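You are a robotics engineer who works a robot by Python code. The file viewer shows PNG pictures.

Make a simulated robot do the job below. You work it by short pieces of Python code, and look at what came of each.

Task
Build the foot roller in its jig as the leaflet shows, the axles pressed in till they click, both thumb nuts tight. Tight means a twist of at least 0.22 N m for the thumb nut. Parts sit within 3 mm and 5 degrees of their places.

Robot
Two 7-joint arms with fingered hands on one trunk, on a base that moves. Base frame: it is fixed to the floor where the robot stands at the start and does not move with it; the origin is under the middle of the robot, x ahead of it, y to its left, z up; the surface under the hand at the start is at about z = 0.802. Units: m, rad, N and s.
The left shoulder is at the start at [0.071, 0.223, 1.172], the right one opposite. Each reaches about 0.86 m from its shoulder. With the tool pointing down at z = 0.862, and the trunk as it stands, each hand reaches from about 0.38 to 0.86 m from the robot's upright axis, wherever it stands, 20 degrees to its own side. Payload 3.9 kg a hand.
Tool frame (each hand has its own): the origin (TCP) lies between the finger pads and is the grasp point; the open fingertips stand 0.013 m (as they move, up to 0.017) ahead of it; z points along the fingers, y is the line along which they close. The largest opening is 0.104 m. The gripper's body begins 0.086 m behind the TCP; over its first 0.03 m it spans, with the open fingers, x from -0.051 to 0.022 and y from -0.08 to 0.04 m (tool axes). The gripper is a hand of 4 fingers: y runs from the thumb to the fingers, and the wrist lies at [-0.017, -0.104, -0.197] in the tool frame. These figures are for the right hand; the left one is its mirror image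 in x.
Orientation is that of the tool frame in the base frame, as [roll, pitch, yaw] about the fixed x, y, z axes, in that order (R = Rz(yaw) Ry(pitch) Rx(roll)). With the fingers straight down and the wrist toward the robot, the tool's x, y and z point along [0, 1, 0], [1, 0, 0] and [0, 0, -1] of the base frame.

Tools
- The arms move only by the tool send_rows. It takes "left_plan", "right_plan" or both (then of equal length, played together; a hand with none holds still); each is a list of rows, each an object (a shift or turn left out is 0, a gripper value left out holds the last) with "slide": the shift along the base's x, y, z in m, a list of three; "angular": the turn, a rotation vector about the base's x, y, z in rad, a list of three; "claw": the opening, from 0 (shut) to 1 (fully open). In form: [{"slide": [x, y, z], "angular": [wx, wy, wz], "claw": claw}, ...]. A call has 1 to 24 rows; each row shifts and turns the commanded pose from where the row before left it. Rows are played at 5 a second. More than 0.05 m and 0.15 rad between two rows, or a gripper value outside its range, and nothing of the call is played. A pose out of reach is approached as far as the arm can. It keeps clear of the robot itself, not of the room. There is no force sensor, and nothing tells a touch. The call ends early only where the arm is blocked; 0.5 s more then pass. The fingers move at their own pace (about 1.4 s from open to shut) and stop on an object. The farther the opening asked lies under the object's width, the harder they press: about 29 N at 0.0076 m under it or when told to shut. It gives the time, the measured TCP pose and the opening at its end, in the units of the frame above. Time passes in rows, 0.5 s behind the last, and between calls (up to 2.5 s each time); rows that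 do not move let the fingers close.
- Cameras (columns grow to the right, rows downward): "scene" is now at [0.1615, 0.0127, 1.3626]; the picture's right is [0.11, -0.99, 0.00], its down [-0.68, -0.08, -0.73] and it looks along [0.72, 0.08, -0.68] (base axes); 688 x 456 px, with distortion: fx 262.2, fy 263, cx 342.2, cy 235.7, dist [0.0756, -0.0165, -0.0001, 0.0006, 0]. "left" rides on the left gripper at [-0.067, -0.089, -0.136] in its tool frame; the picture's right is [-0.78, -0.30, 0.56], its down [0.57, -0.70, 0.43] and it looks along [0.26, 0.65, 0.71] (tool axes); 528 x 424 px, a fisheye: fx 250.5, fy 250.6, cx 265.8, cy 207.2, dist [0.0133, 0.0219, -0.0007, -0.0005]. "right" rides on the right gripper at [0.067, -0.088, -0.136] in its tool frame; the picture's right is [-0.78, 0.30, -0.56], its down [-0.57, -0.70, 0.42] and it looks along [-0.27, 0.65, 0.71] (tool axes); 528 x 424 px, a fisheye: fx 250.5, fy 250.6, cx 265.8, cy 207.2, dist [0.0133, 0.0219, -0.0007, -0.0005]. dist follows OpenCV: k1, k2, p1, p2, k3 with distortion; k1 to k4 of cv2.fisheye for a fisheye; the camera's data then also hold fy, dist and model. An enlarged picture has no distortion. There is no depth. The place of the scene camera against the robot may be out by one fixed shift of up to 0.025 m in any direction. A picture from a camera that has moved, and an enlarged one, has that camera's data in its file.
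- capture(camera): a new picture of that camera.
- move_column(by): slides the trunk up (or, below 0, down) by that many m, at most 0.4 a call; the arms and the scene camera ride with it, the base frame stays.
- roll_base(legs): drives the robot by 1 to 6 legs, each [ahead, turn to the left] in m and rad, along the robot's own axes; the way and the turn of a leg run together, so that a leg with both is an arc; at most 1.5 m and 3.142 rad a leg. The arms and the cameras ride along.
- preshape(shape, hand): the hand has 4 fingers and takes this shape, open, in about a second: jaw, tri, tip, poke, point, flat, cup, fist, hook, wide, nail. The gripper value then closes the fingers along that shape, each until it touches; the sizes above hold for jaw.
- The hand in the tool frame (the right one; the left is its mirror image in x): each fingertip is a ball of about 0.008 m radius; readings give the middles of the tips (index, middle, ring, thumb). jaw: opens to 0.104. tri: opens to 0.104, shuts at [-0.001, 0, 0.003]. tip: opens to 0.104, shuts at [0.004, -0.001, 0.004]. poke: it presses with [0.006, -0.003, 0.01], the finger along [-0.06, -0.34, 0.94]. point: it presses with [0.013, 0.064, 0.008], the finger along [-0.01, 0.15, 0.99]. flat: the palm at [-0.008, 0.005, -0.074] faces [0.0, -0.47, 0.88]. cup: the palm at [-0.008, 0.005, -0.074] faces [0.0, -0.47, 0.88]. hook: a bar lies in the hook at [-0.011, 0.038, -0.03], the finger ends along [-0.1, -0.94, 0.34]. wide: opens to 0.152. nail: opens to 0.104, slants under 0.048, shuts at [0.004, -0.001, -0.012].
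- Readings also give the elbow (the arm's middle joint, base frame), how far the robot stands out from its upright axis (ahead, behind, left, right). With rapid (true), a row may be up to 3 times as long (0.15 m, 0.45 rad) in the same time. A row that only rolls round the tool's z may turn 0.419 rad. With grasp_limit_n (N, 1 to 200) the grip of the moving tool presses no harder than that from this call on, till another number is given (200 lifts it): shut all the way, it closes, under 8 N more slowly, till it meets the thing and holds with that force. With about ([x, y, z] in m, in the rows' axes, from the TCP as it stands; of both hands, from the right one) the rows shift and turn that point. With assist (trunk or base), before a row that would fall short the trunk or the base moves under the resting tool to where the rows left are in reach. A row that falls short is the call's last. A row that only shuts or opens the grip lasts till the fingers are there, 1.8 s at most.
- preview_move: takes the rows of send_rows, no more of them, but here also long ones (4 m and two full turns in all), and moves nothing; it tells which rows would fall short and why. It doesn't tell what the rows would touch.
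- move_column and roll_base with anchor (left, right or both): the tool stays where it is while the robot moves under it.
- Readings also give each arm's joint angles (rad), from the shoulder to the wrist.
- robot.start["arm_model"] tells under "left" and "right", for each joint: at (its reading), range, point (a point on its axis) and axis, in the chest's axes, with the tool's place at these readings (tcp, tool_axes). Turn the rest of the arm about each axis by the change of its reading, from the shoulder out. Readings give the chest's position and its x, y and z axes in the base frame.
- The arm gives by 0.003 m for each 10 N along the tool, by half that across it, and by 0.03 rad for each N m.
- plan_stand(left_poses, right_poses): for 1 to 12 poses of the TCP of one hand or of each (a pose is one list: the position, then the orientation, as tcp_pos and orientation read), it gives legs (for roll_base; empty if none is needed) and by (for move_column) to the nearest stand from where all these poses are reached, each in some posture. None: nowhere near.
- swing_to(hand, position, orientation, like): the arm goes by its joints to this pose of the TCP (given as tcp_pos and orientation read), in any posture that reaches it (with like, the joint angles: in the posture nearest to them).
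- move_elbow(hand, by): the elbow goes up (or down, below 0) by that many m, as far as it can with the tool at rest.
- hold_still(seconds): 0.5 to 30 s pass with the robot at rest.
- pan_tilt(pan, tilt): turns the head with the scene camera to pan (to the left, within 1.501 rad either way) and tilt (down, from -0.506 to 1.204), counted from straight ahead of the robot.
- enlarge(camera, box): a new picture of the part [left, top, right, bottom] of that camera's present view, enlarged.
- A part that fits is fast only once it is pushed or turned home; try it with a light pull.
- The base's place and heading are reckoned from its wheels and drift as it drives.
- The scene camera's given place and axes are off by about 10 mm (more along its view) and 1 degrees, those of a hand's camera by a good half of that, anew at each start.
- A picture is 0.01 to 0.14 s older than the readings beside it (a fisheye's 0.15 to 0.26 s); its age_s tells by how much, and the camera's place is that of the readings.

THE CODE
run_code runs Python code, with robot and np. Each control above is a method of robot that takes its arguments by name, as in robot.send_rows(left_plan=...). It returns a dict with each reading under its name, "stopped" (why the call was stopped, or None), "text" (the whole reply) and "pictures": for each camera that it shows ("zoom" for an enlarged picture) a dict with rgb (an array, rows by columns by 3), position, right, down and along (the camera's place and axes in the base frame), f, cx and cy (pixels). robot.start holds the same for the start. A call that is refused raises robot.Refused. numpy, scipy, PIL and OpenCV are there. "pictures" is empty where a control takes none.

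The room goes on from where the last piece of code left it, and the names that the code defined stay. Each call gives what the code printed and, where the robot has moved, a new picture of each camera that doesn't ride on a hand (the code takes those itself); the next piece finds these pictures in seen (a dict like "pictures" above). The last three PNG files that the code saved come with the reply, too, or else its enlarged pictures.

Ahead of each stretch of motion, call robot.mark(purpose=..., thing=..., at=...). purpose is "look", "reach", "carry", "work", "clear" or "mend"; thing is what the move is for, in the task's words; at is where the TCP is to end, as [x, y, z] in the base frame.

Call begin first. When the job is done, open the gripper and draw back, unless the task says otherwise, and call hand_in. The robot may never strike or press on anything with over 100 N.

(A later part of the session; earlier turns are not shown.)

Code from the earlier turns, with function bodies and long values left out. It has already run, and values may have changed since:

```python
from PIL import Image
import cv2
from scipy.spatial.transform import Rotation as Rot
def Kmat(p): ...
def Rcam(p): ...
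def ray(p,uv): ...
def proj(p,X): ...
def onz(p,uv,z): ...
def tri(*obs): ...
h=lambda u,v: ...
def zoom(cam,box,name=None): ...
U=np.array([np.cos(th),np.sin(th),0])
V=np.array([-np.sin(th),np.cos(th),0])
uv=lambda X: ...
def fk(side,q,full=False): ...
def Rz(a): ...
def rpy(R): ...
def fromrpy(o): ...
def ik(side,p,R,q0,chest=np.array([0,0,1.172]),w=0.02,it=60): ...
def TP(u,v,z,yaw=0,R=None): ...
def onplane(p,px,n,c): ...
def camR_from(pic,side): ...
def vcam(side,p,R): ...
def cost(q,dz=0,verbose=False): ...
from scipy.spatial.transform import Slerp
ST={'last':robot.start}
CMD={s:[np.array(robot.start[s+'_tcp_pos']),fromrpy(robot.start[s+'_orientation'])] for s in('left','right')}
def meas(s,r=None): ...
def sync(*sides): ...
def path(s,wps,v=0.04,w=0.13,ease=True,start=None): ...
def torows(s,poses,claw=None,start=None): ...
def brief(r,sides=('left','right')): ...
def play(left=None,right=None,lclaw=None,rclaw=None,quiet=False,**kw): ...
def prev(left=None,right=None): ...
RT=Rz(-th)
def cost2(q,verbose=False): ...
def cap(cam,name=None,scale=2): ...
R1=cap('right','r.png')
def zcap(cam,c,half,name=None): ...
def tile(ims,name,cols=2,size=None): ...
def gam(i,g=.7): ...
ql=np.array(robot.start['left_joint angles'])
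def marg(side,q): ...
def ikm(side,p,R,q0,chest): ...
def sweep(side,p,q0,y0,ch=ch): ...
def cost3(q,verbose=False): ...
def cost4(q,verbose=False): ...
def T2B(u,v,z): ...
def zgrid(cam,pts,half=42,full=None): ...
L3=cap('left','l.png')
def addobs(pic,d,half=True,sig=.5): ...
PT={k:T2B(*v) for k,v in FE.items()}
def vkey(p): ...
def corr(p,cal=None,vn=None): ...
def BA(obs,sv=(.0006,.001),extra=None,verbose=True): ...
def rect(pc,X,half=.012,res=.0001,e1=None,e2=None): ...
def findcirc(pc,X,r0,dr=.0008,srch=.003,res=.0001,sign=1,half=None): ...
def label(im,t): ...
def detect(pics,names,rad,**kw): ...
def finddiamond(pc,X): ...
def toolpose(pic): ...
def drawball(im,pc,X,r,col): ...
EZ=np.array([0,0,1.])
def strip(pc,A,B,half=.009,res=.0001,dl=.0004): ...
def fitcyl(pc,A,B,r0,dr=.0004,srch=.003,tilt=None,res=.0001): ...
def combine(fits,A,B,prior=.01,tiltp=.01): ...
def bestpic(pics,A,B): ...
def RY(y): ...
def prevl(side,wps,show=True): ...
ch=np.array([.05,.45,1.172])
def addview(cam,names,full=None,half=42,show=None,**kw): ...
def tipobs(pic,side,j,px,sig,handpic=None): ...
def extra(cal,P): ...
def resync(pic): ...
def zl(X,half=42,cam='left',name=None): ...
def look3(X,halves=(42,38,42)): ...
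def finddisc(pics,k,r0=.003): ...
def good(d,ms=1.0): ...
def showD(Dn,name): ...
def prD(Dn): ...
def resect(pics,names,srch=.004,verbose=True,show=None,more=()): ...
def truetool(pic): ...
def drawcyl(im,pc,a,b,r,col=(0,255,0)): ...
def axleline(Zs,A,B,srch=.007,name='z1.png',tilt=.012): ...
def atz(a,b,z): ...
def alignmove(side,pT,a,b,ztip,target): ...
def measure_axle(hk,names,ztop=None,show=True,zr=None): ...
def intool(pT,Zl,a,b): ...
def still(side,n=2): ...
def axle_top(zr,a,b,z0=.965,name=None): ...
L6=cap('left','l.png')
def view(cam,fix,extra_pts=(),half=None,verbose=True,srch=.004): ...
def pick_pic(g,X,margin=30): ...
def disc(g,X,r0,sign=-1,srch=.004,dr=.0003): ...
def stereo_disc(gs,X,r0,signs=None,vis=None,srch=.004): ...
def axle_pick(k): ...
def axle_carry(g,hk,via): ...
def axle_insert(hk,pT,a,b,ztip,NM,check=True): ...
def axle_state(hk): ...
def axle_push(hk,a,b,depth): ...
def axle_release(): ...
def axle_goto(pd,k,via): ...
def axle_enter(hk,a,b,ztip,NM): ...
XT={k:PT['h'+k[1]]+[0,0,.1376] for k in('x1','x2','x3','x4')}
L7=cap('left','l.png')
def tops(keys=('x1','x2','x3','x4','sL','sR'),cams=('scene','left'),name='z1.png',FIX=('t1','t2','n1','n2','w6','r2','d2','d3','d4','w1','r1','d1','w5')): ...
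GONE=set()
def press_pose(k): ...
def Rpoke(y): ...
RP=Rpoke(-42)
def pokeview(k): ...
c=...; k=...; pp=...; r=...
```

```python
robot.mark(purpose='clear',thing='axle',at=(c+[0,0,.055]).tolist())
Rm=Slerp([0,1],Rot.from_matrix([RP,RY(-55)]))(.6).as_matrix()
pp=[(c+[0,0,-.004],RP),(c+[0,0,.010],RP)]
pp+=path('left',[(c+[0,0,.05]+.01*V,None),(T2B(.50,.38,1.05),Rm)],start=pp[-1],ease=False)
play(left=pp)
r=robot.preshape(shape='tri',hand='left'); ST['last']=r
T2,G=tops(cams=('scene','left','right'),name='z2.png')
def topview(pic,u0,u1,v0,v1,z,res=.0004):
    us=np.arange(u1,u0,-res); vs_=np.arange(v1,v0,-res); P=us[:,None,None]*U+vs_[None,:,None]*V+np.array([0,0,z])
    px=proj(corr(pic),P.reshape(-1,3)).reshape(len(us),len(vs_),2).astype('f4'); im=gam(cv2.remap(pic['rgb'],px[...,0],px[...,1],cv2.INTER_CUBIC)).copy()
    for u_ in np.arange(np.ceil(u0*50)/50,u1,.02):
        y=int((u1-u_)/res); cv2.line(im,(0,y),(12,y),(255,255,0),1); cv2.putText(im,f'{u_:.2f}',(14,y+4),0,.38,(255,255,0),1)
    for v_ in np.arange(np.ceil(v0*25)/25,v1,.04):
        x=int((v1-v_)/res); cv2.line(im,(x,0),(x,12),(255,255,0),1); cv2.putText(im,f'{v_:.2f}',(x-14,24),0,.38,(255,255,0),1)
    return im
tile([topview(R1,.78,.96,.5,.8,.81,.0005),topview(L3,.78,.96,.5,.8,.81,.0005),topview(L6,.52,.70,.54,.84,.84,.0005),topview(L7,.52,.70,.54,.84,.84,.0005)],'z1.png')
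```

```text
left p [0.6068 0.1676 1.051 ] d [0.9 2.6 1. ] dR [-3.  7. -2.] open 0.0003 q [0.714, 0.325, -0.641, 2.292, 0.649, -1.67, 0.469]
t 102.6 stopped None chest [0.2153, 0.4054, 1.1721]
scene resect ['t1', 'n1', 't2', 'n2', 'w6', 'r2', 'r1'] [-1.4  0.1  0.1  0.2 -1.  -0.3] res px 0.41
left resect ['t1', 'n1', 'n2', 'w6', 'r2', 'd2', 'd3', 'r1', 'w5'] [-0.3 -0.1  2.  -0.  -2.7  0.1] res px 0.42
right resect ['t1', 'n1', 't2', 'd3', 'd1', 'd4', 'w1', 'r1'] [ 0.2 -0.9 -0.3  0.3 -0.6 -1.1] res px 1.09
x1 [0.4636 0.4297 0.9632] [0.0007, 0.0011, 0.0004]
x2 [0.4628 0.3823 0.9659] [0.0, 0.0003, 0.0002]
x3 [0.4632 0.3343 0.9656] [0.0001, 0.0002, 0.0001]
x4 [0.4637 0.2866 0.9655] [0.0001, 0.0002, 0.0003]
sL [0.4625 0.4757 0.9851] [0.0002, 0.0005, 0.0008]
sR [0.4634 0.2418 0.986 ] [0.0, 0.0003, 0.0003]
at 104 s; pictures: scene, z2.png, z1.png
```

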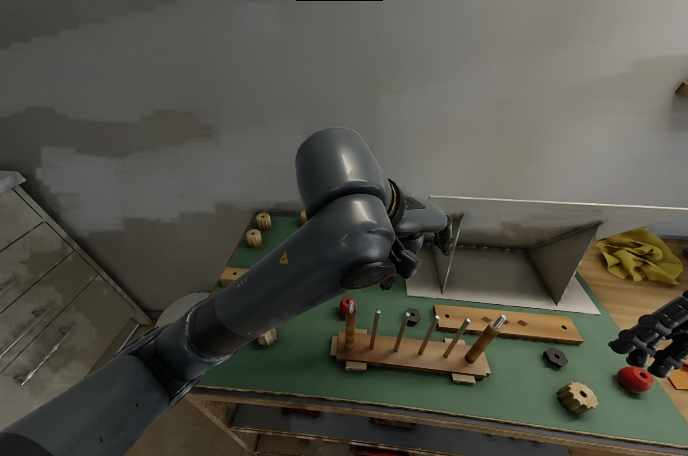

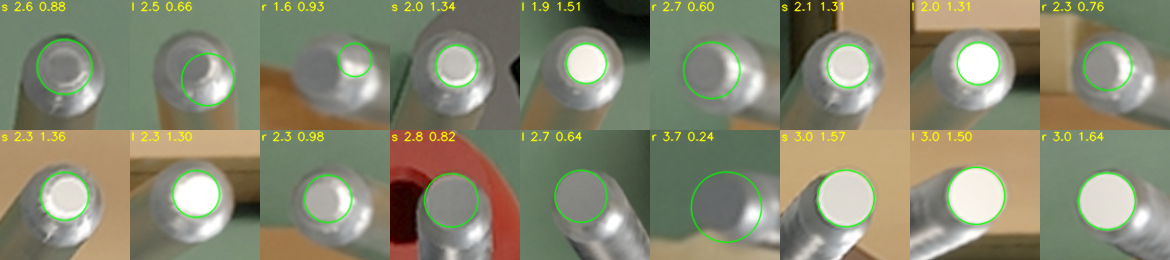

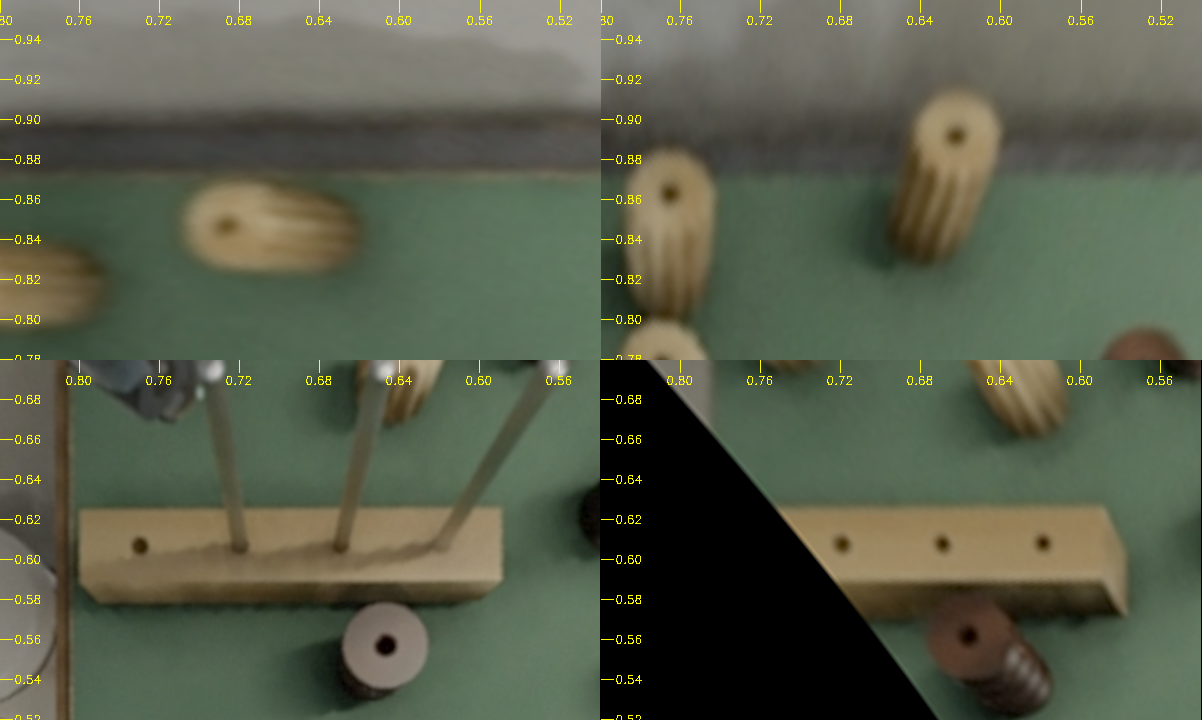

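```python
XT['x1']=T2B(.4627,.4302,.9656); XT['x2']=T2B(.4630,.3823,.9656); XT['x3']=T2B(.4633,.3344,.9656); XT['x4']=T2B(.4636,.2866,.9656); PT['sL']=T2B(.4624,.4752,.986); PT['sR']=T2B(.4636,.2418,.986)
ZM=.8098
def hand_spheres(side,w,shape='tri'):
    yt=w/2+.008; S=[]; e=yt-.008
    def cap_(a,b,r,n,tag):
        for t in np.linspace(0,1,n): S.append((np.array(a)*(1-t)+np.array(b)*t,r,tag))
    fx=[(-.007-e*.09,-.012),(.011,.011)]+([(.03+e*.08,.034)] if shape=='jaw' else [])
    for x,xm in fx:
        cap_((xm,.03,-.08),(x*.5+xm*.5,.03+.68*e,-.035),.010,5,'finger'); cap_((x*.5+xm*.5,.03+.68*e,-.035),(x,.018+.92*e,-.014),.009,3,'finger'); S.append((np.array([x,yt,.004]),.008,'tip'))
    if shape!='jaw': cap_((.034,.03,-.08),(.032,.025,-.04),.010,4,'ring'); cap_((.032,.025,-.04),(.03,-.007,-.054),.009,4,'ring')
    cap_((0,-.045,-.085),(0,-.042-.3*e,-.04),.016,4,'thumb'); cap_((0,-.042-.3*e,-.04),(0,-.022-.75*e,-.014),.011,3,'thumb'); S.append((np.array([0,-yt,.003]),.008,'tip'))
    for x in(-.005,.03): cap_((x,.025,-.092),(x,-.055,-.125),.02,5,'palm')
    cap_((.013,-.07,-.14),(.017,-.104,-.197),.045,3,'wrist'); S.append((np.array([.017,-.104,-.197]),.062,'wrist')); S.append((np.array([.017,-.135,-.24]),.05,'wrist'))
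    cap_((-.071,-.098,-.147),(-.02,-.085,-.16),.014,3,'cam'); S.append((np.array([-.071,-.098,-.147]),.028,'cam'))
    P=np.array([s[0] for s in S]); 
    if side=='right': P=P*[-1,1,1]
    return P,np.array([s[1] for s in S]),[s[2] for s in S]
STACK={k:[] for k in XT}; TOPRAIL=[False]
def dcyl(P,c,r,z0,z1):
    a=np.hypot(P[:,0]-c[0],P[:,1]-c[1])-r; b=np.maximum(z0-P[:,2],P[:,2]-z1)
    return np.hypot(np.maximum(a,0),np.maximum(b,0))+np.minimum(np.maximum(a,b),0)
def dbox(P,lo,hi):
    q=np.maximum(np.array(lo)-P,P-np.array(hi)); return np.linalg.norm(np.maximum(q,0),axis=1)+np.minimum(q.max(1),0)
def scene_dist(P,skip=()):
    D_={}
    for k in PT:
        if k[0] in 'wdr' and k not in GONE and k not in skip: D_[k]=dcyl(P,uv(PT[k]),.0215,ZM,.852)
        if k[0]=='n' and k not in GONE and k not in skip: D_[k]=dcyl(P,uv(PT[k]),.02,ZM,.829)
    for k in XT:
        if k in skip: continue
        D_[k]=dcyl(P,uv(XT[k]),.004,ZM,.966)
        if STACK[k]: D_[k]=np.minimum(D_[k],dcyl(P,uv(XT[k]),.0215,ZM,.8284+.042*len(STACK[k])))
    for k in('sL','sR'):
        if k not in skip: D_[k]=np.minimum(dcyl(P,uv(PT[k]),.004,ZM,.986),dcyl(P,uv(PT[k]),.0105,ZM,.956))
    D_['holder']=dbox(P,(.589,.589,ZM),(.626,.80,.839)); D_['rail']=dbox(P,(.428,.21,ZM),(.498,.505,.8284))
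    if 'top' not in skip: D_['top']=dbox(P,(.438,.222,.955),(.488,.496,.974)) if TOPRAIL[0] else dbox(P,(.525,.01,ZM),(.581,.287,.8286))
    Q=np.c_[((P[:,0]-.79)*-.5+(P[:,2]-.81)*.866),P[:,1],((P[:,0]-.79)*.866+(P[:,2]-.81)*.5)]
    D_['stand']=np.minimum(dbox(Q,(0,-.082,-.004),(.302,.345,.003)),dbox(P,(.60,-.082,ZM),(.79,.345,ZM+.004)))
    for vb in(.262,.002):
        D_['stand']=np.minimum(D_['stand'],np.maximum(dbox(P,(.61,vb-.004,ZM),(.79,vb+.004,1.0)),(.61-P[:,0])*.94+(P[:,2]-.81)*.34))
    D_['wall']=.90-P[:,0]; D_['mat']=dbox(P,(.345,-2,0),(.9,.81,ZM))
    return D_
def clearance(side,poses,w,skip=(),shape='tri',q0=None,top=4,held=None):
    q=np.array(q0 if q0 is not None else ST['last'][side+'_joint angles']); worst={}; chs=RT@np.array(ST['last']['chest position'])
    for i,(p,R) in enumerate(poses):
        wi=w[min(i,len(w)-1)] if isinstance(w,(list,tuple)) else w
        P,r,tag=hand_spheres(side,wi,shape)
        if held is not None: P=np.r_[P,held[0]]; r=np.r_[r,held[1]]; tag=tag+['held']*len(held[1])
        P=(P@R.T+p)@RT.T
        if i%2==0 or i==len(poses)-1:
            q,e=ik(side,RT@p,RT@R,q,chs,it=15)[:2]; pts=fk(side,q,True)[2]+chs
            F=np.linspace(pts[3],pts[5],8); P=np.r_[P,F]; r=np.r_[r,[.05]*8]; tag=tag+['forearm']*8
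        for k,d in scene_dist(P,skip).items():
            j=np.argmin(d-r); v=(d-r)[j]
            if v<worst.get(k,(9,))[0]: worst[k]=(v,tag[j],i)
    o=sorted(worst.items(),key=lambda t:t[1][0])[:top]
    print('  clear:',', '.join(f"{k} {v*1000:.0f}mm ({t},row {i})" for k,(v,t,i) in o)); return o[0][1][0]
ZG=.8415
for k,ys in(('d2',(-30,-50)),('w5',(0,-20,-35)),('w1',(-45,-70)),('d1',(-70,-85)),('r1',(-75,-90)),('w2',(-10,-30)),('d4',(-15,-25,-35)),('w3',(0,-15)),('w4',(0,-20)),('d3',(0,-30))):
    for y in ys:
        g=PT[k].copy(); g[2]=ZG; q,e=ikm('left',RT@g,RT@RY(y),ql,ch); print(k,y,f'ik {e*1000:.0f}mm m{marg("left",q):.2f}',end='')
        clearance('left',[(g,RY(y)),(g+[0,0,.05],RY(y)),(g+[0,0,.1],RY(y))],.06,skip=(k,),q0=q,top=3)
```

```text
d2 -30 ik 0mm m0.64  clear: mat 20mm (tip,row 0), sL 29mm (cam,row 0), r1 41mm (thumb,row 0)
d2 -50 ik 0mm m0.70  clear: mat 20mm (tip,row 0), holder 31mm (thumb,row 0), d3 46mm (ring,row 0)
w5 0 ik 0mm m0.78  clear: mat 20mm (tip,row 0), holder 27mm (thumb,row 0), d3 46mm (tip,row 0)
w5 -20 ik 0mm m0.86  clear: mat 20mm (tip,row 0), holder 29mm (thumb,row 0), d3 31mm (finger,row 0)
w5 -35 ik 0mm m0.88  clear: mat 20mm (tip,row 0), d3 21mm (finger,row 0), holder 34mm (thumb,row 0)
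w1 -45 ik 0mm m0.13  clear: d1 19mm (finger,row 0), mat 20mm (tip,row 0), holder 71mm (finger,row 0)
w1 -70 ik 0mm m0.22  clear: mat 20mm (tip,row 0), d1 29mm (ring,row 0), holder 81mm (ring,row 0)
d1 -70 ik 0mm m0.50  clear: holder 4mm (tip,row 0), mat 20mm (tip,row 0), w1 47mm (thumb,row 0)
d1 -85 ik 0mm m0.60  clear: holder 13mm (tip,row 0), mat 20mm (tip,row 0), w1 57mm (tip,row 0)
r1 -75 ik 0mm m0.51  clear: mat 20mm (tip,row 0), rail 36mm (tip,row 0), d2 47mm (ring,row 0)
r1 -90 ik 0mm m0.60  clear: mat 20mm (tip,row 0), rail 33mm (tip,row 0), sL 50mm (palm,row 0)
w2 -10 ik 0mm m0.91  clear: w3 -0mm (finger,row 0), mat 20mm (tip,row 0), holder 61mm (thumb,row 0)
w2 -30 ik 0mm m0.88  clear: w3 3mm (finger,row 0), mat 20mm (tip,row 0), holder 66mm (thumb,row 0)
d4 -15 ik 0mm m0.73  clear: stand 11mm (cam,row 2), mat 20mm (tip,row 0), sL 56mm (forearm,row 0)
d4 -25 ik 0mm m0.80  clear: mat 20mm (tip,row 0), stand 21mm (finger,row 0), d2 64mm (thumb,row 0)
d4 -35 ik 0mm m0.83  clear: stand 14mm (finger,row 0), mat 20mm (tip,row 0), d2 59mm (thumb,row 0)
w3 0 ik 0mm m0.92  clear: w2 -0mm (thumb,row 0), mat 20mm (tip,row 0), wall 23mm (finger,row 0)
w3 -15 ik 0mm m0.83  clear: w2 2mm (thumb,row 0), mat 20mm (tip,row 0), wall 22mm (finger,row 0)
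w4 0 ik 0mm m0.74  clear: wall -3mm (finger,row 0), mat 20mm (tip,row 0), w5 56mm (thumb,row 0)
w4 -20 ik 0mm m0.66  clear: wall -3mm (finger,row 0), mat 20mm (tip,row 0), w5 60mm (thumb,row 0)
d3 0 ik 0mm m0.76  clear: mat 20mm (tip,row 0), d2 34mm (thumb,row 0), w5 50mm (ring,row 0)
d3 -30 ik 0mm m0.93  clear: mat 20mm (tip,row 0), w5 31mm (thumb,row 0), d2 53mm (thumb,row 0)
at 104 s; pictures: none, as the robot has not moved
```

```python
OFFS={'left':np.array([.0002,.0003,-.0008]),'right':np.zeros(3)}
def GR(side): return np.array([.001 if side=='left' else -.001,0,0])
def roller_pick(side,k,R,via,zg=ZG,claw=.58,go=True,force=9,minclear=.004,zup=1.03):
    g=PT[k].copy(); g[2]=zg; g=g-R@GR(side)-OFFS[side]
    wps=[(T2B(*x[:3]),(x[3] if len(x)>3 else None)) for x in via]+[(g+[0,0,.075],R),(g+[0,0,.03],R)]
    pp=path(side,wps,v=.045,w=.14); pp=pp[:-1]+[(g+[0,0,.03],R),(g+[0,0,.012],R),(g,R)]
    m=clearance(side,pp,claw*.104,skip=(k,)); t=prevl(side,wps+[(g,R)])
    if not go or m<minclear or 'every row' not in t: print('NOT PLAYED'); return None
    robot.mark(purpose='reach',thing={'w':'ribbed roller','d':'grooved roller','r':'red roller'}[k[0]],at=g.tolist())
    n=len(pp); pp=pp+[(g,R)]*2
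    r=play(**{side:pp,side[0]+'claw':[claw]*n+[.47,0]},grasp_limit_n=force); print(r[side+'_fingertips']); return g
g=roller_pick('left','d2',RY(-45),[(.57,.46,1.02,RY(-48))])
zL=zl(g+[0,0,.005],42,'left'); Image.fromarray(gam(zL)).save('z1.png')
```

```text
clear: mat 21mm (tip,row 9), holder 35mm (thumb,row 9), d3 47mm (ring,row 9), sL 48mm (cam,row 9)
every row is in reach
left p [0.7835 0.2408 0.842 ] d [ 1.4  1.2 -0.3] dR [-1.  7. -0.] open 0.0331 q [0.48, 0.48, -0.562, 1.799, 0.698, -1.243, 0.01]
t 108.1 stopped None chest [0.2156, 0.4055, 1.172]
[[-0.0088, 0.0239, 0.0046], [0.0119, 0.0228, 0.004], [0.0304, -0.0066, -0.0589], [0.0, -0.0259, 0.0031]]
at 108 s; pictures: scene, z1.png
```

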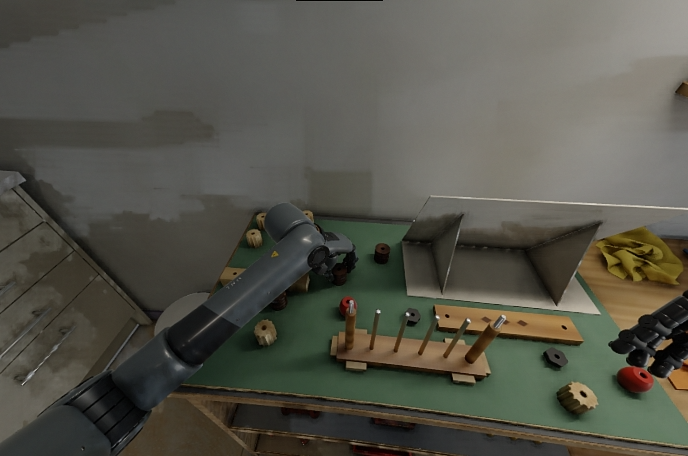

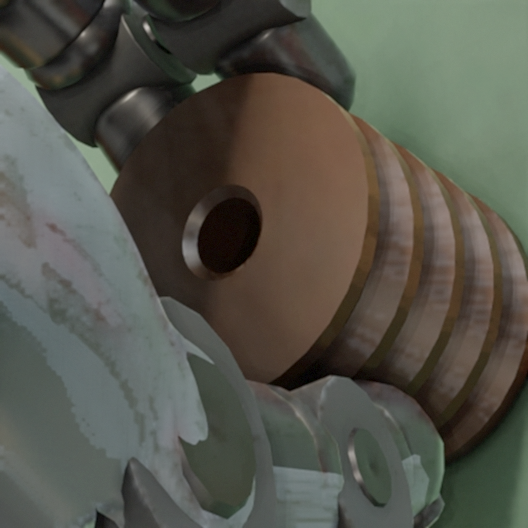

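```python
HR=.042; ZTOP=.8518
def bore_in_tool(side,ztool,guess=(0,0),r0=.0055):
    """centre of the held roller's top in the tool frame, from the hand's own camera"""
    f=cap(side); p,R=toolpose(f); X=p+R@np.array([guess[0],guess[1],ztool]); z=zl(X+[0,0,-.008],42,side); pc=corr(z,vn={})
    best=None
    for r_,dz,sg in((.0055,0,1),(.0045,.001,1)):
        d=findcirc(pc,X-[0,0,dz],r_,dr=.0003,srch=.005,sign=sg)
        if d and(best is None or d['score']>best['score']): best=d; best['dz']=dz
    T=R.T@(best['X']+[0,0,best['dz']]-p); return T,best,z
def held_spheres(ztool): 
    return np.array([[0,0,ztool+.021],[0,0,ztool+.03]]+[[.012*np.cos(a),.012*np.sin(a),ztool+.033] for a in np.arange(0,6.28,1.05)]),np.array([.021,.012]+[.009]*6)
def roller_carry(side,k,g,xk,R,via,T,zup=1.028,minclear=.004,go=True):
    ztool=T[2]; hv=XT[xk]+[0,0,.006+HR]-R@T-OFFS[side]; R0_=CMD[side][1]; p0=CMD[side][0]
    wps=[(p0+[0,0,.05],R0_)]+[(T2B(*x[:3]),(x[3] if len(x)>3 else None)) for x in via]+[(np.r_[hv[:2],zup]+.008*U,R),(hv,R)]
    pp=[(p0+[0,0,.008],R0_)]; pp+=path(side,wps,v=.042,w=.14,start=pp[0],ease=False); pp=pp[:-1]+[(hv+[0,0,.008],R),(hv,R),(hv,R),(hv,R)]
    GONE.add(k); m=clearance(side,pp[2:],.04,skip=(),held=held_spheres(ztool)); t=prevl(side,wps+[(hv-[0,0,.045],R)])
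    if not go or m<minclear or 'every row' not in t: print('NOT PLAYED'); return None
    robot.mark(purpose='carry',thing={'w':'ribbed roller','d':'grooved roller','r':'red roller'}[k[0]],at=(hv-[0,0,.04]).tolist())
    play(**{side:pp}); return hv
FIXALL=['t1','t2','n1','n2','w6','r2','d2','d3','d4','w1','r1','d1','w5','w4','w3','w2']
def roller_check(side,xk,T0_,rr=.021,other=None):
    T,d,z=bore_in_tool(side,T0_[2],T0_[:2]); fx=[k for k in FIXALL if k not in GONE]
    gl,_=view(side,fx); pT,RT_=truetool(gl[0]); top=pT+RT_@T; ax=RT_@AXT
    bot=top+ax*HR; off=(bot-XT[xk])@RT.T
    print('T',(T*1000).round(1),'moved',((T-T0_)*1000).round(1),'r',round(d['r']*1000,1),round(d['score'],2),'| bottom - axle top',(off*1000).round(1),'true-cmd',((pT-CMD[side][0])*1000).round(1))
    ims=[]; oc=other or('right' if side=='left' else 'left'); go_,_=view(oc,fx,verbose=False)
    for zz in(zl(top+ax*.02,46,side),zl(top+ax*.03,42 if oc!='scene' else 38,oc)):
        im=gam(zz,.6).copy(); pc=corr(zz); drawcyl(im,pc,top,bot,rr); drawcyl(im,pc,top,top+ax*1e-5,.0055); drawcyl(im,pc,XT[xk],XT[xk]-[0,0,.03],.004,(255,0,0)); ims.append(im)
    tile(ims,'z1.png'); return pT,top,bot,T
T0_,d,z=bore_in_tool('left',g[2]+OFFS['left'][2]-ZTOP); print(T0_,d['r'],d['score'])
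AXT=CMD['left'][1].T@-EZ
RJ=RY(-35)
hv=roller_carry('left','d2',g,'x4',RJ,[(.60,.47,.97),(.53,.36,1.028,RJ)],T0_)
if hv is not None: o=roller_check('left','x4',T0_)
```

```text
[ 0.0005  0.0011 -0.0103] 0.004493310183554599 1.537902686037583
  clear: x4 6mm (held,row 9), sR 19mm (tip,row 9), x3 28mm (held,row 9), stand 47mm (finger,row 4)
Traceback (most recent call last):
  File "code76", line 34, in <module>
    hv=roller_carry('left','d2',g,'x4',RJ,[(.60,.47,.97),(.53,.36,1.028,RJ)],T0_)
  File "code76", line 17, in roller_carry
    GONE.add(k); m=clearance(side,pp[2:],.04,skip=(),held=held_spheres(ztool)); t=prevl(side,wps+[(hv-[0,0,.045],R)])
                                                                                  ~~~~~^^^^^^^^^^^^^^^^^^^^^^^^^^^^^^
  File "code31", line 6, in prevl
    rows.append({'slide':(q-p).tolist(),'angular':Rot.from_matrix(Q@R.T).as_rotvec().tolist()}); p,R=q,Q
                                                                  ~^~~~
ValueError: matmul: Input operand 0 does not have enough dimensions (has 0, gufunc core with signature (n?,k),(k,m?)->(n?,m?) requires 1)
at 108 s; pictures: 840_zoom.png
```

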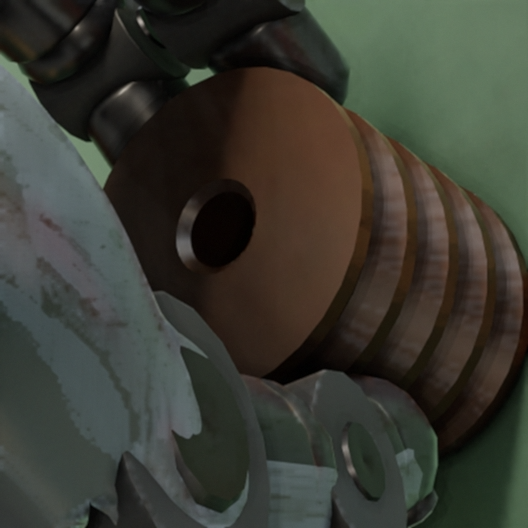

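```python
def prevl(side,wps,show=True):
    p,R=CMD[side]; rows=[]
    for q,Q in wps:
        Q=R if Q is None else Q
        rows.append({'slide':(q-p).tolist(),'angular':Rot.from_matrix(Q@R.T).as_rotvec().tolist()}); p,R=q,Q
    t=robot.preview_move(**{side+'_plan':rows})['text'].split('\n')[0]
    if show: print(t)
    return t
hv=roller_carry('left','d2',g,'x4',RJ,[(.60,.47,.97),(.53,.36,1.028,RJ)],T0_)
if hv is not None: o=roller_check('left','x4',T0_)
```

```text
clear: x4 6mm (held,row 9), sR 19mm (tip,row 9), x3 28mm (held,row 9), stand 47mm (finger,row 4)
every row is in reach
left p [0.5381 0.0949 1.0048] d [2.1 2.5 0.7] dR [-3.  6. -2.] open 0.0323 q [1.019, 0.243, -1.04, 2.093, 0.56, -1.71, 1.047]
t 111.0 stopped None chest [0.2161, 0.4035, 1.1719]
left resect ['t2', 'n2', 'w6', 'r2', 'r1', 'd1'] [ 0.1 -1.2 -0.   1.2 -0.6 -3.1] res px 0.27
T [  1.3   1.3 -10.3] moved [ 0.8  0.1 -0. ] r 4.5 1.31 | bottom - axle top [0.1 1.  7. ] true-cmd [0.  1.1 0.2]
at 111 s; pictures: scene, z1.png
```

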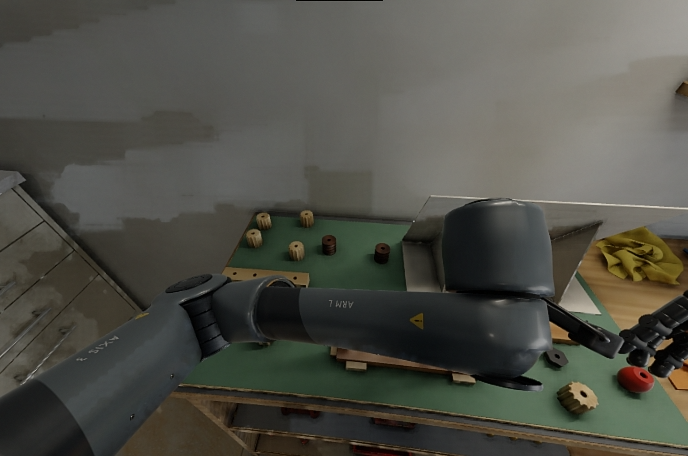

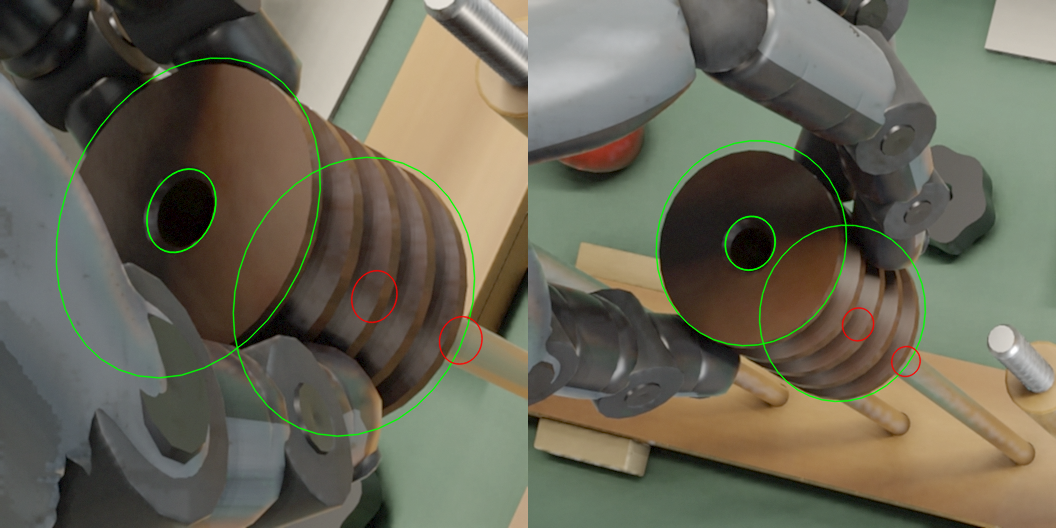

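```python
def roller_thread(side,xk,o,depth=.032):
    pT,top,bot,T=o; off=XT[xk]-bot; gap=-off[2]; off[2]=0; p0,R0_=CMD[side]; p0=p0+off
    robot.mark(purpose='carry',thing='roller',at=(p0-[0,0,gap+depth]).tolist())
    ds=[.002,gap,gap+.004,gap+.011,gap+.021,gap+depth,gap+depth]
    ds=[min(d_,gap+depth) for d_ in ds]
    r=play(**{side:[(p0-[0,0,d_],R0_) for d_ in ds]})
    T2_,d,z=bore_in_tool(side,T[2],T[:2]); print('moved in hand',((T2_-T)*1000).round(1),round(d['score'],2)); Image.fromarray(gam(z,.6)).save('z2.png')
    return (meas(side)[0]-CMD[side][0])[2],np.linalg.norm(T2_-T)
print(roller_thread('left','x4',o))
```

```text
left p [0.5352 0.0936 0.964 ] d [-0.3  2.1 -1.1] dR [-3.  6. -2.] open 0.0323 q [0.962, 0.262, -1.121, 2.073, 0.489, -1.634, 1.054]
t 112.6 stopped None chest [0.2162, 0.4036, 1.1719]
moved in hand [-0.1 -0.1  0. ] 1.3
(np.float64(-0.001089209079335074), np.float64(0.00010203509552070548))
at 113 s; pictures: scene, z2.png
```

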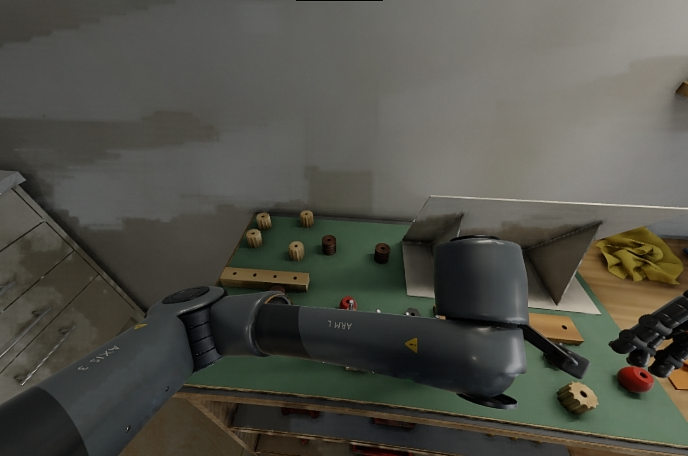

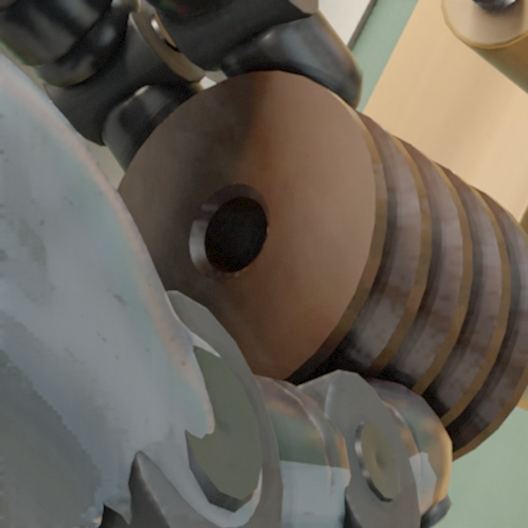

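```python
def roller_release(side,xk,k,claw=.52):
    p0,R0_=CMD[side]; robot.mark(purpose='clear',thing='roller',at=[p0[0],p0[1],1.01])
    up=p0.copy(); up[2]=1.005
    pp=[(p0,R0_)]*2+[(p0*.7+up*.3,R0_),(up,R0_)]
    STACK[xk].append(k); return pp,[claw]*4
def roller_pick(side,k,R,via,zg=ZG,claw=.58,go=True,force=9,minclear=.004,pre=None,approach=None):
    g=PT[k].copy(); g[2]=zg; g=g-R@GR(side)-OFFS[side]
    ap=np.zeros(3) if approach is None else approach
    wps=[(T2B(*x[:3]),(x[3] if len(x)>3 else None)) for x in via]+[(g+[0,0,.075]+ap,R),(g+[0,0,.03]+ap*.3,R)]
    st=pre[0][-1] if pre else None
    pp=path(side,wps,v=.045,w=.14,start=st,ease=pre is None); pp=pp[:-1]+[(g+[0,0,.03]+ap*.3,R),(g+[0,0,.012],R),(g,R)]
    m=clearance(side,pp,claw*.104,skip=(k,)); t=prevl(side,([st] if st else [])+wps+[(g,R)])
    if not go or m<minclear or 'every row' not in t: print('NOT PLAYED'); return None
    if pre: play(**{side:pre[0][:2],side[0]+'claw':pre[1][:2]},quiet=True); pp=pre[0][2:]+pp
    robot.mark(purpose='reach',thing={'w':'ribbed roller','d':'grooved roller','r':'red roller'}[k[0]],at=g.tolist())
    n=len(pp); pp=pp+[(g,R)]*2
    r=play(**{side:pp,side[0]+'claw':[min(claw,.52)]*2+[claw]*(n-2)+[.47,0]},grasp_limit_n=force); print(r[side+'_fingertips']); return g
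def jigpic(name='z3.png'):
    a=zl(T2B(.463,.36,.89),75,'scene'); Image.fromarray(gam(a)).save(name)
pre=roller_release('left','x4','d2')
g=roller_pick('left','w5',RY(-15),[(.52,.37,1.02),(.62,.54,.99)],pre=pre)
jigpic()
if g is not None:
    T0_,d,z=bore_in_tool('left',g[2]+OFFS['left'][2]-ZTOP); print(T0_,d['r'],d['score']); Image.fromarray(gam(z)).save('z2.png')
```

```text
clear: mat 21mm (tip,row 13), holder 28mm (thumb,row 13), d3 33mm (finger,row 13), x3 35mm (tip,row 0)
every row is in reach
left p [0.8929 0.3315 0.8412] d [ 1.4  3.8 -1.1] dR [-6.  2.  1.] open 0.0317 q [0.557, 0.726, -0.621, 1.674, 0.628, -1.108, 0.49]
t 119.5 stopped None chest [0.2158, 0.4039, 1.1711]
[[-0.0082, 0.0238, 0.0042], [0.0107, 0.0237, 0.0035], [0.0299, -0.0066, -0.0562], [0.0004, -0.0256, 0.0033]]
[ 0.     -0.0009 -0.0103] 0.0045249769482455715 1.242619934258079
at 120 s; pictures: scene, z3.png, z2.png
```

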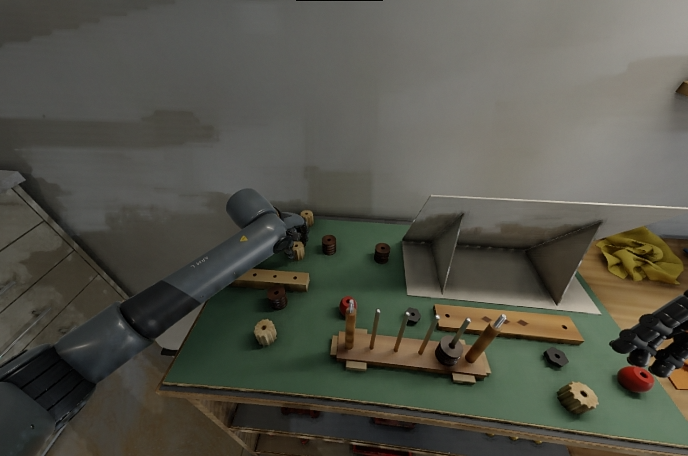

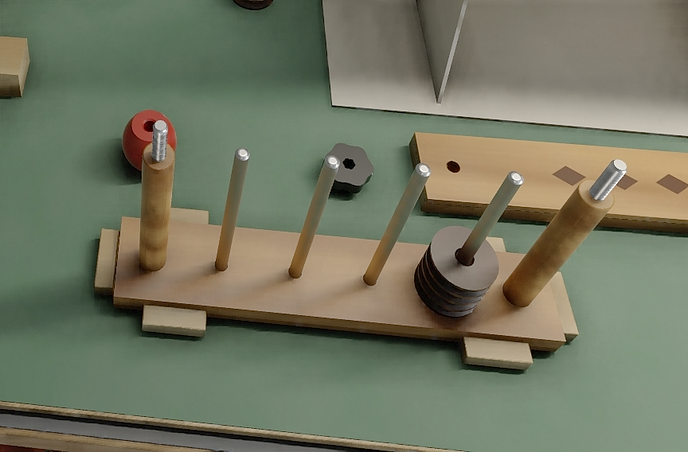

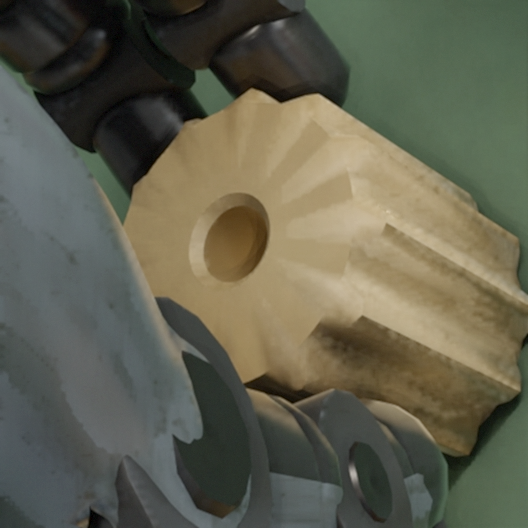

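```python
def place(side,k,g,xk,R,via,T0_,depth=.032,rr=.0202,other=None,go=True):
    global AXT
    hv=roller_carry(side,k,g,xk,R,via,T0_,go=go)
    if hv is None: return False
    o=roller_check(side,xk,T0_,rr=rr,other=other)
    if np.linalg.norm(o[3]-T0_)>.0018 or np.linalg.norm((o[2]-XT[xk])[:2])>.005: print('LOOK FIRST'); ST['o']=o; return False
    dz,mv=roller_thread(side,xk,o,depth); print('give',dz,'moved',mv)
    return dz<.002 and mv<.002
AXT=CMD['left'][1].T@-EZ
ok=place('left','w5',g,'x3',RJ,[(.63,.55,.97),(.53,.41,1.028,RJ)],T0_); print(ok)
```

```text
clear: x3 6mm (held,row 11), x4 27mm (held,row 11), x2 28mm (held,row 11), d3 52mm (held,row 0)
every row is in reach
left p [0.5578 0.1399 1.0045] d [2.7 4.5 0.4] dR [-1.  9.  2.] open 0.032 q [0.925, 0.354, -0.983, 2.227, 0.571, -1.737, 0.995]
t 123.1 stopped None chest [0.2159, 0.4039, 1.1715]
left resect ['t1', 't2', 'n2', 'w6', 'r2', 'd3', 'r1'] [ 1.8 -1.4  1.7 -0.  -1.6 -0.1] res px 0.61
T [ -0.1   0.5 -10.3] moved [-0.2  1.4 -0. ] r 4.5 1.51 | bottom - axle top [ 0.6 -0.6  6. ] true-cmd [ 0.1  0.9 -0.8]
left p [0.5561 0.1393 0.9648] d [ 1.3  3.1 -1.3] dR [-1.  9.  2.] open 0.032 q [0.866, 0.38, -1.063, 2.213, 0.49, -1.658, 0.997]
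t 124.7 stopped None chest [0.2159, 0.4038, 1.1715]
moved in hand [ 0.  0. -0.] 1.55
give -0.0012986451349602524 moved 7.642749024806583e-06
True
at 125 s; pictures: scene, z1.png, z2.png
```

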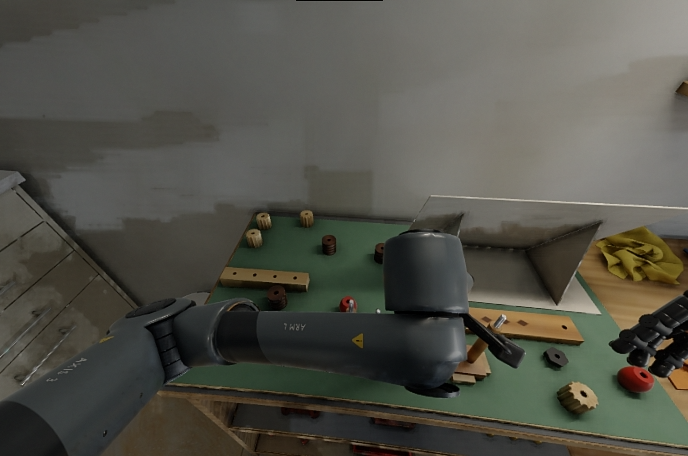

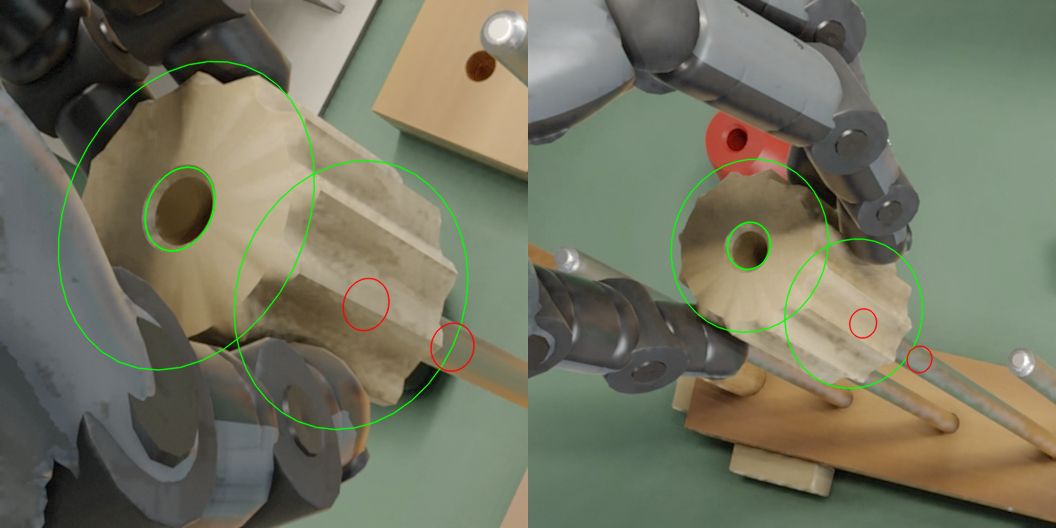

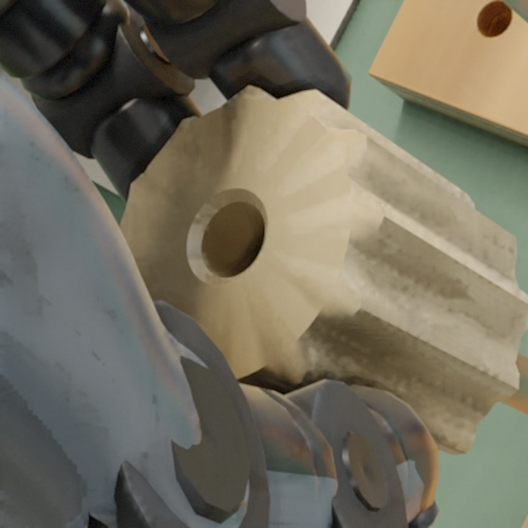

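```python
def grabinfo(side,g,name='z2.png',ztop=ZTOP):
    global AXT
    T,d,z=bore_in_tool(side,g[2]+OFFS[side][2]-ztop); print('bore in tool',(T*1000).round(1),round(d['r']*1000,1),round(d['score'],2),'elbow',uv(np.array(ST['last'][side+'_elbow']))); Image.fromarray(gam(z)).save(name)
    AXT=CMD[side][1].T@-EZ
    op=ST['last'][side+'_opening']; return T,(d['score']>.9 and np.hypot(T[0],T[1])<.004 and .027<op<.042)
OFFS['left']=np.array([.0001,.0008,-.0007])
pre=roller_release('left','x3','w5')
g=roller_pick('left','w1',RY(-75),[(.475,.40,1.025),(.475,.53,1.025,RY(-65)),(.47,.62,.97,RY(-75))],pre=pre)
jigpic()
if g is not None:
    T0_,ok=grabinfo('left',g)
    if ok: ok=place('left','w1',g,'x2',RY(-45),[(.475,.62,.97),(.49,.53,1.028,RY(-65))],T0_); print(ok)
```

```text
clear: mat 20mm (tip,row 11), sL 29mm (tip,row 2), d1 31mm (ring,row 11), x2 47mm (tip,row 0)
every row is in reach
left p [0.6807 0.4284 0.8415] d [ 2.   2.4 -0.7] dR [2. 6. 2.] open 0.0337 q [-0.042, 0.827, -0.161, 2.265, 1.264, -1.382, -0.66]
t 131.6 stopped None chest [0.2156, 0.4047, 1.1731]
[[-0.0087, 0.0254, 0.004], [0.0113, 0.0244, 0.0045], [0.0297, -0.0068, -0.0586], [-0.0008, -0.0247, 0.0027]]
bore in tool [  0.7   2.  -10.3] 4.4 0.86 elbow [0.1388 0.8897 0.9731]
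at 132 s; pictures: scene, z3.png, z2.png
```

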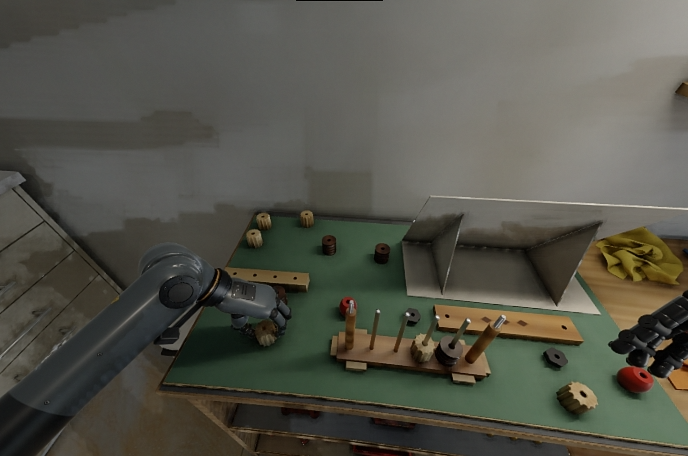

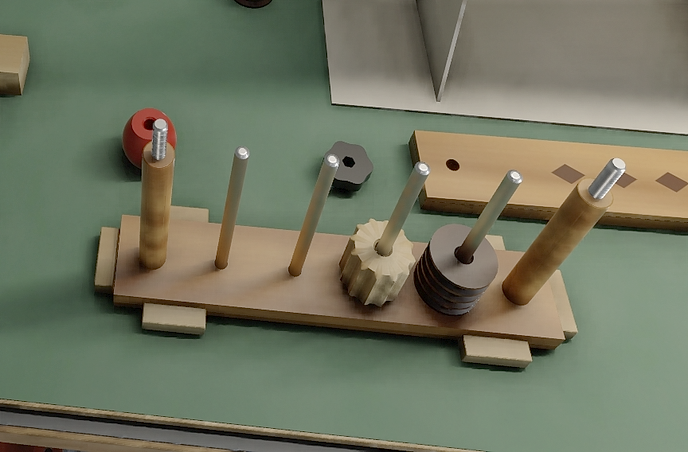

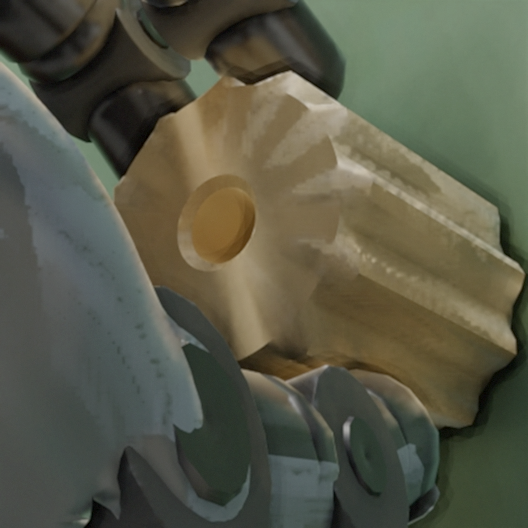

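```python
ok=place('left','w1',g,'x2',RY(-45),[(.475,.62,.97),(.49,.53,1.028,RY(-65))],T0_); print(ok)
```

```text
clear: x2 6mm (held,row 9), sL 11mm (held,row 5), x1 27mm (held,row 9), x3 27mm (held,row 9)
every row is in reach
left p [0.5707 0.1834 1.004 ] d [-0.3  1.6  0. ] dR [1. 2. 3.] open 0.0309 q [0.822, 0.518, -0.878, 2.361, 0.696, -1.646, 0.777]
t 134.6 stopped None chest [0.2155, 0.4043, 1.1733]
left resect ['t1', 'n2', 'w6', 'r2', 'd3', 'r1'] [ 0.4  0.2  0.7  0.2 -0.7 -1.8] res px 0.75
T [  1.    1.8 -10.3] moved [ 0.3 -0.2  0. ] r 4.5 1.19 | bottom - axle top [0.  0.  6.7] true-cmd [ 0.1  0.5 -0. ]
left p [0.5714 0.1842 0.9651] d [ 0.5  2.4 -0.2] dR [0. 3. 3.] open 0.0309 q [0.75, 0.546, -0.956, 2.347, 0.602, -1.557, 0.761]
t 136.5 stopped None chest [0.2157, 0.4045, 1.1733]
moved in hand [ 0.  0. -0.] 1.27
give -0.0002282952886680789 moved 1.916470342179492e-05
True
at 136 s; pictures: scene, z1.png, z2.png
```

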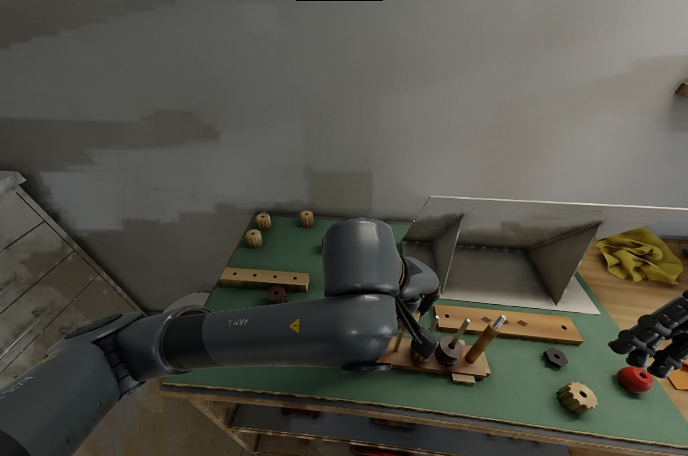

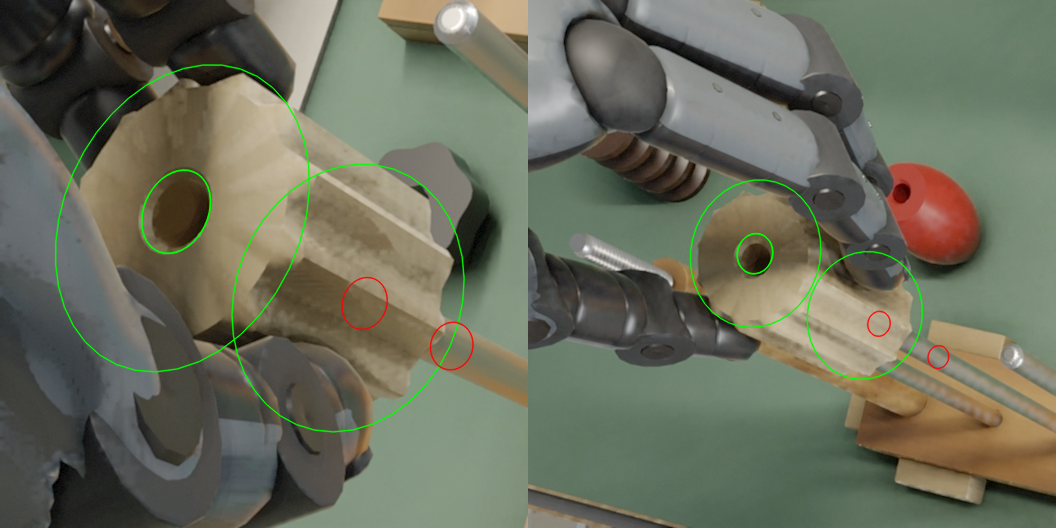

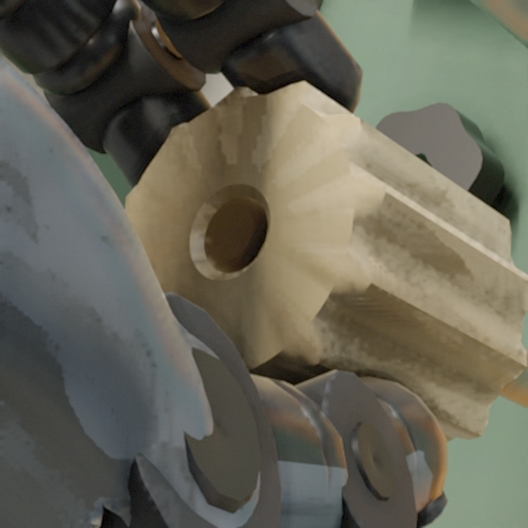

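```python
def grabinfo(side,g,name='z2.png',ztop=ZTOP):
    global AXT
    T,d,z=bore_in_tool(side,g[2]+OFFS[side][2]-ztop); print('bore in tool',(T*1000).round(1),round(d['r']*1000,1),round(d['score'],2),'elbow',uv(np.array(ST['last'][side+'_elbow']))); Image.fromarray(gam(z)).save(name)
    AXT=CMD[side][1].T@-EZ
    op=ST['last'][side+'_opening']; return T,(d['score']>.75 and np.hypot(T[0],T[1])<.004 and .027<op<.042)
OFFS['left']=np.array([.0001,.0007,-.0005])
pre=roller_release('left','x2','w1')
g=roller_pick('left','d1',RY(-85),[(.49,.43,1.025),(.525,.55,1.01,RY(-75))],pre=pre)
jigpic()
if g is not None:
    T0_,ok=grabinfo('left',g)
    if ok: ok=place('left','d1',g,'x1',RY(-42),[(.545,.61,.975),(.515,.51,1.03,RY(-60))],T0_); print(ok)
```

```text
clear: holder 14mm (tip,row 11), mat 20mm (tip,row 11), sL 26mm (tip,row 1), x1 43mm (tip,row 0)
every row is in reach
left p [0.7569 0.3975 0.8424] d [1.  3.4 0.4] dR [1. 9. 4.] open 0.0333 q [0.321, 0.846, -0.323, 1.909, 1.443, -1.417, -0.864]
t 143.3 stopped None chest [0.2161, 0.404, 1.1716]
[[-0.0091, 0.0243, 0.0038], [0.0112, 0.0226, 0.0023], [0.0304, -0.0062, -0.0591], [-0.0002, -0.0261, 0.0036]]
bore in tool [ -0.1   1.6 -10.3] 4.5 1.59 elbow [0.2358 0.8819 0.9936]
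  clear: x1 6mm (held,row 9), sL 18mm (held,row 6), x2 27mm (held,row 9), holder 58mm (held,row 0)
every row is in reach
left p [0.5889 0.2282 1.0029] d [-0.5  1.9 -0.9] dR [-0.  7.  1.] open 0.0323 q [0.744, 0.667, -0.801, 2.47, 0.744, -1.63, 0.782]
t 146.3 stopped None chest [0.2144, 0.4026, 1.1721]
left resect ['t1', 'w6', 'd3'] [-0.1  0.4 -0.8 -1.5 -1.1 -1. ] res px 0.93
T [ -0.1   1.1 -10.3] moved [-0.1 -0.5  0. ] r 4.5 1.35 | bottom - axle top [-1.2 -0.1  6.4] true-cmd [-0.7  0.6 -0.1]
left p [0.5916 0.2293 0.9632] d [ 1.   3.4 -2.2] dR [-0.  7.  1.] open 0.0321 q [0.667, 0.693, -0.88, 2.45, 0.637, -1.538, 0.757]
t 147.8 stopped None chest [0.2142, 0.4029, 1.1721]
moved in hand [ 0.7  0.7 -0. ] 1.34
give -0.0022479163679475223 moved 0.0009418286102559809
True
at 148 s; pictures: scene, z3.png, z1.png, z2.png
```

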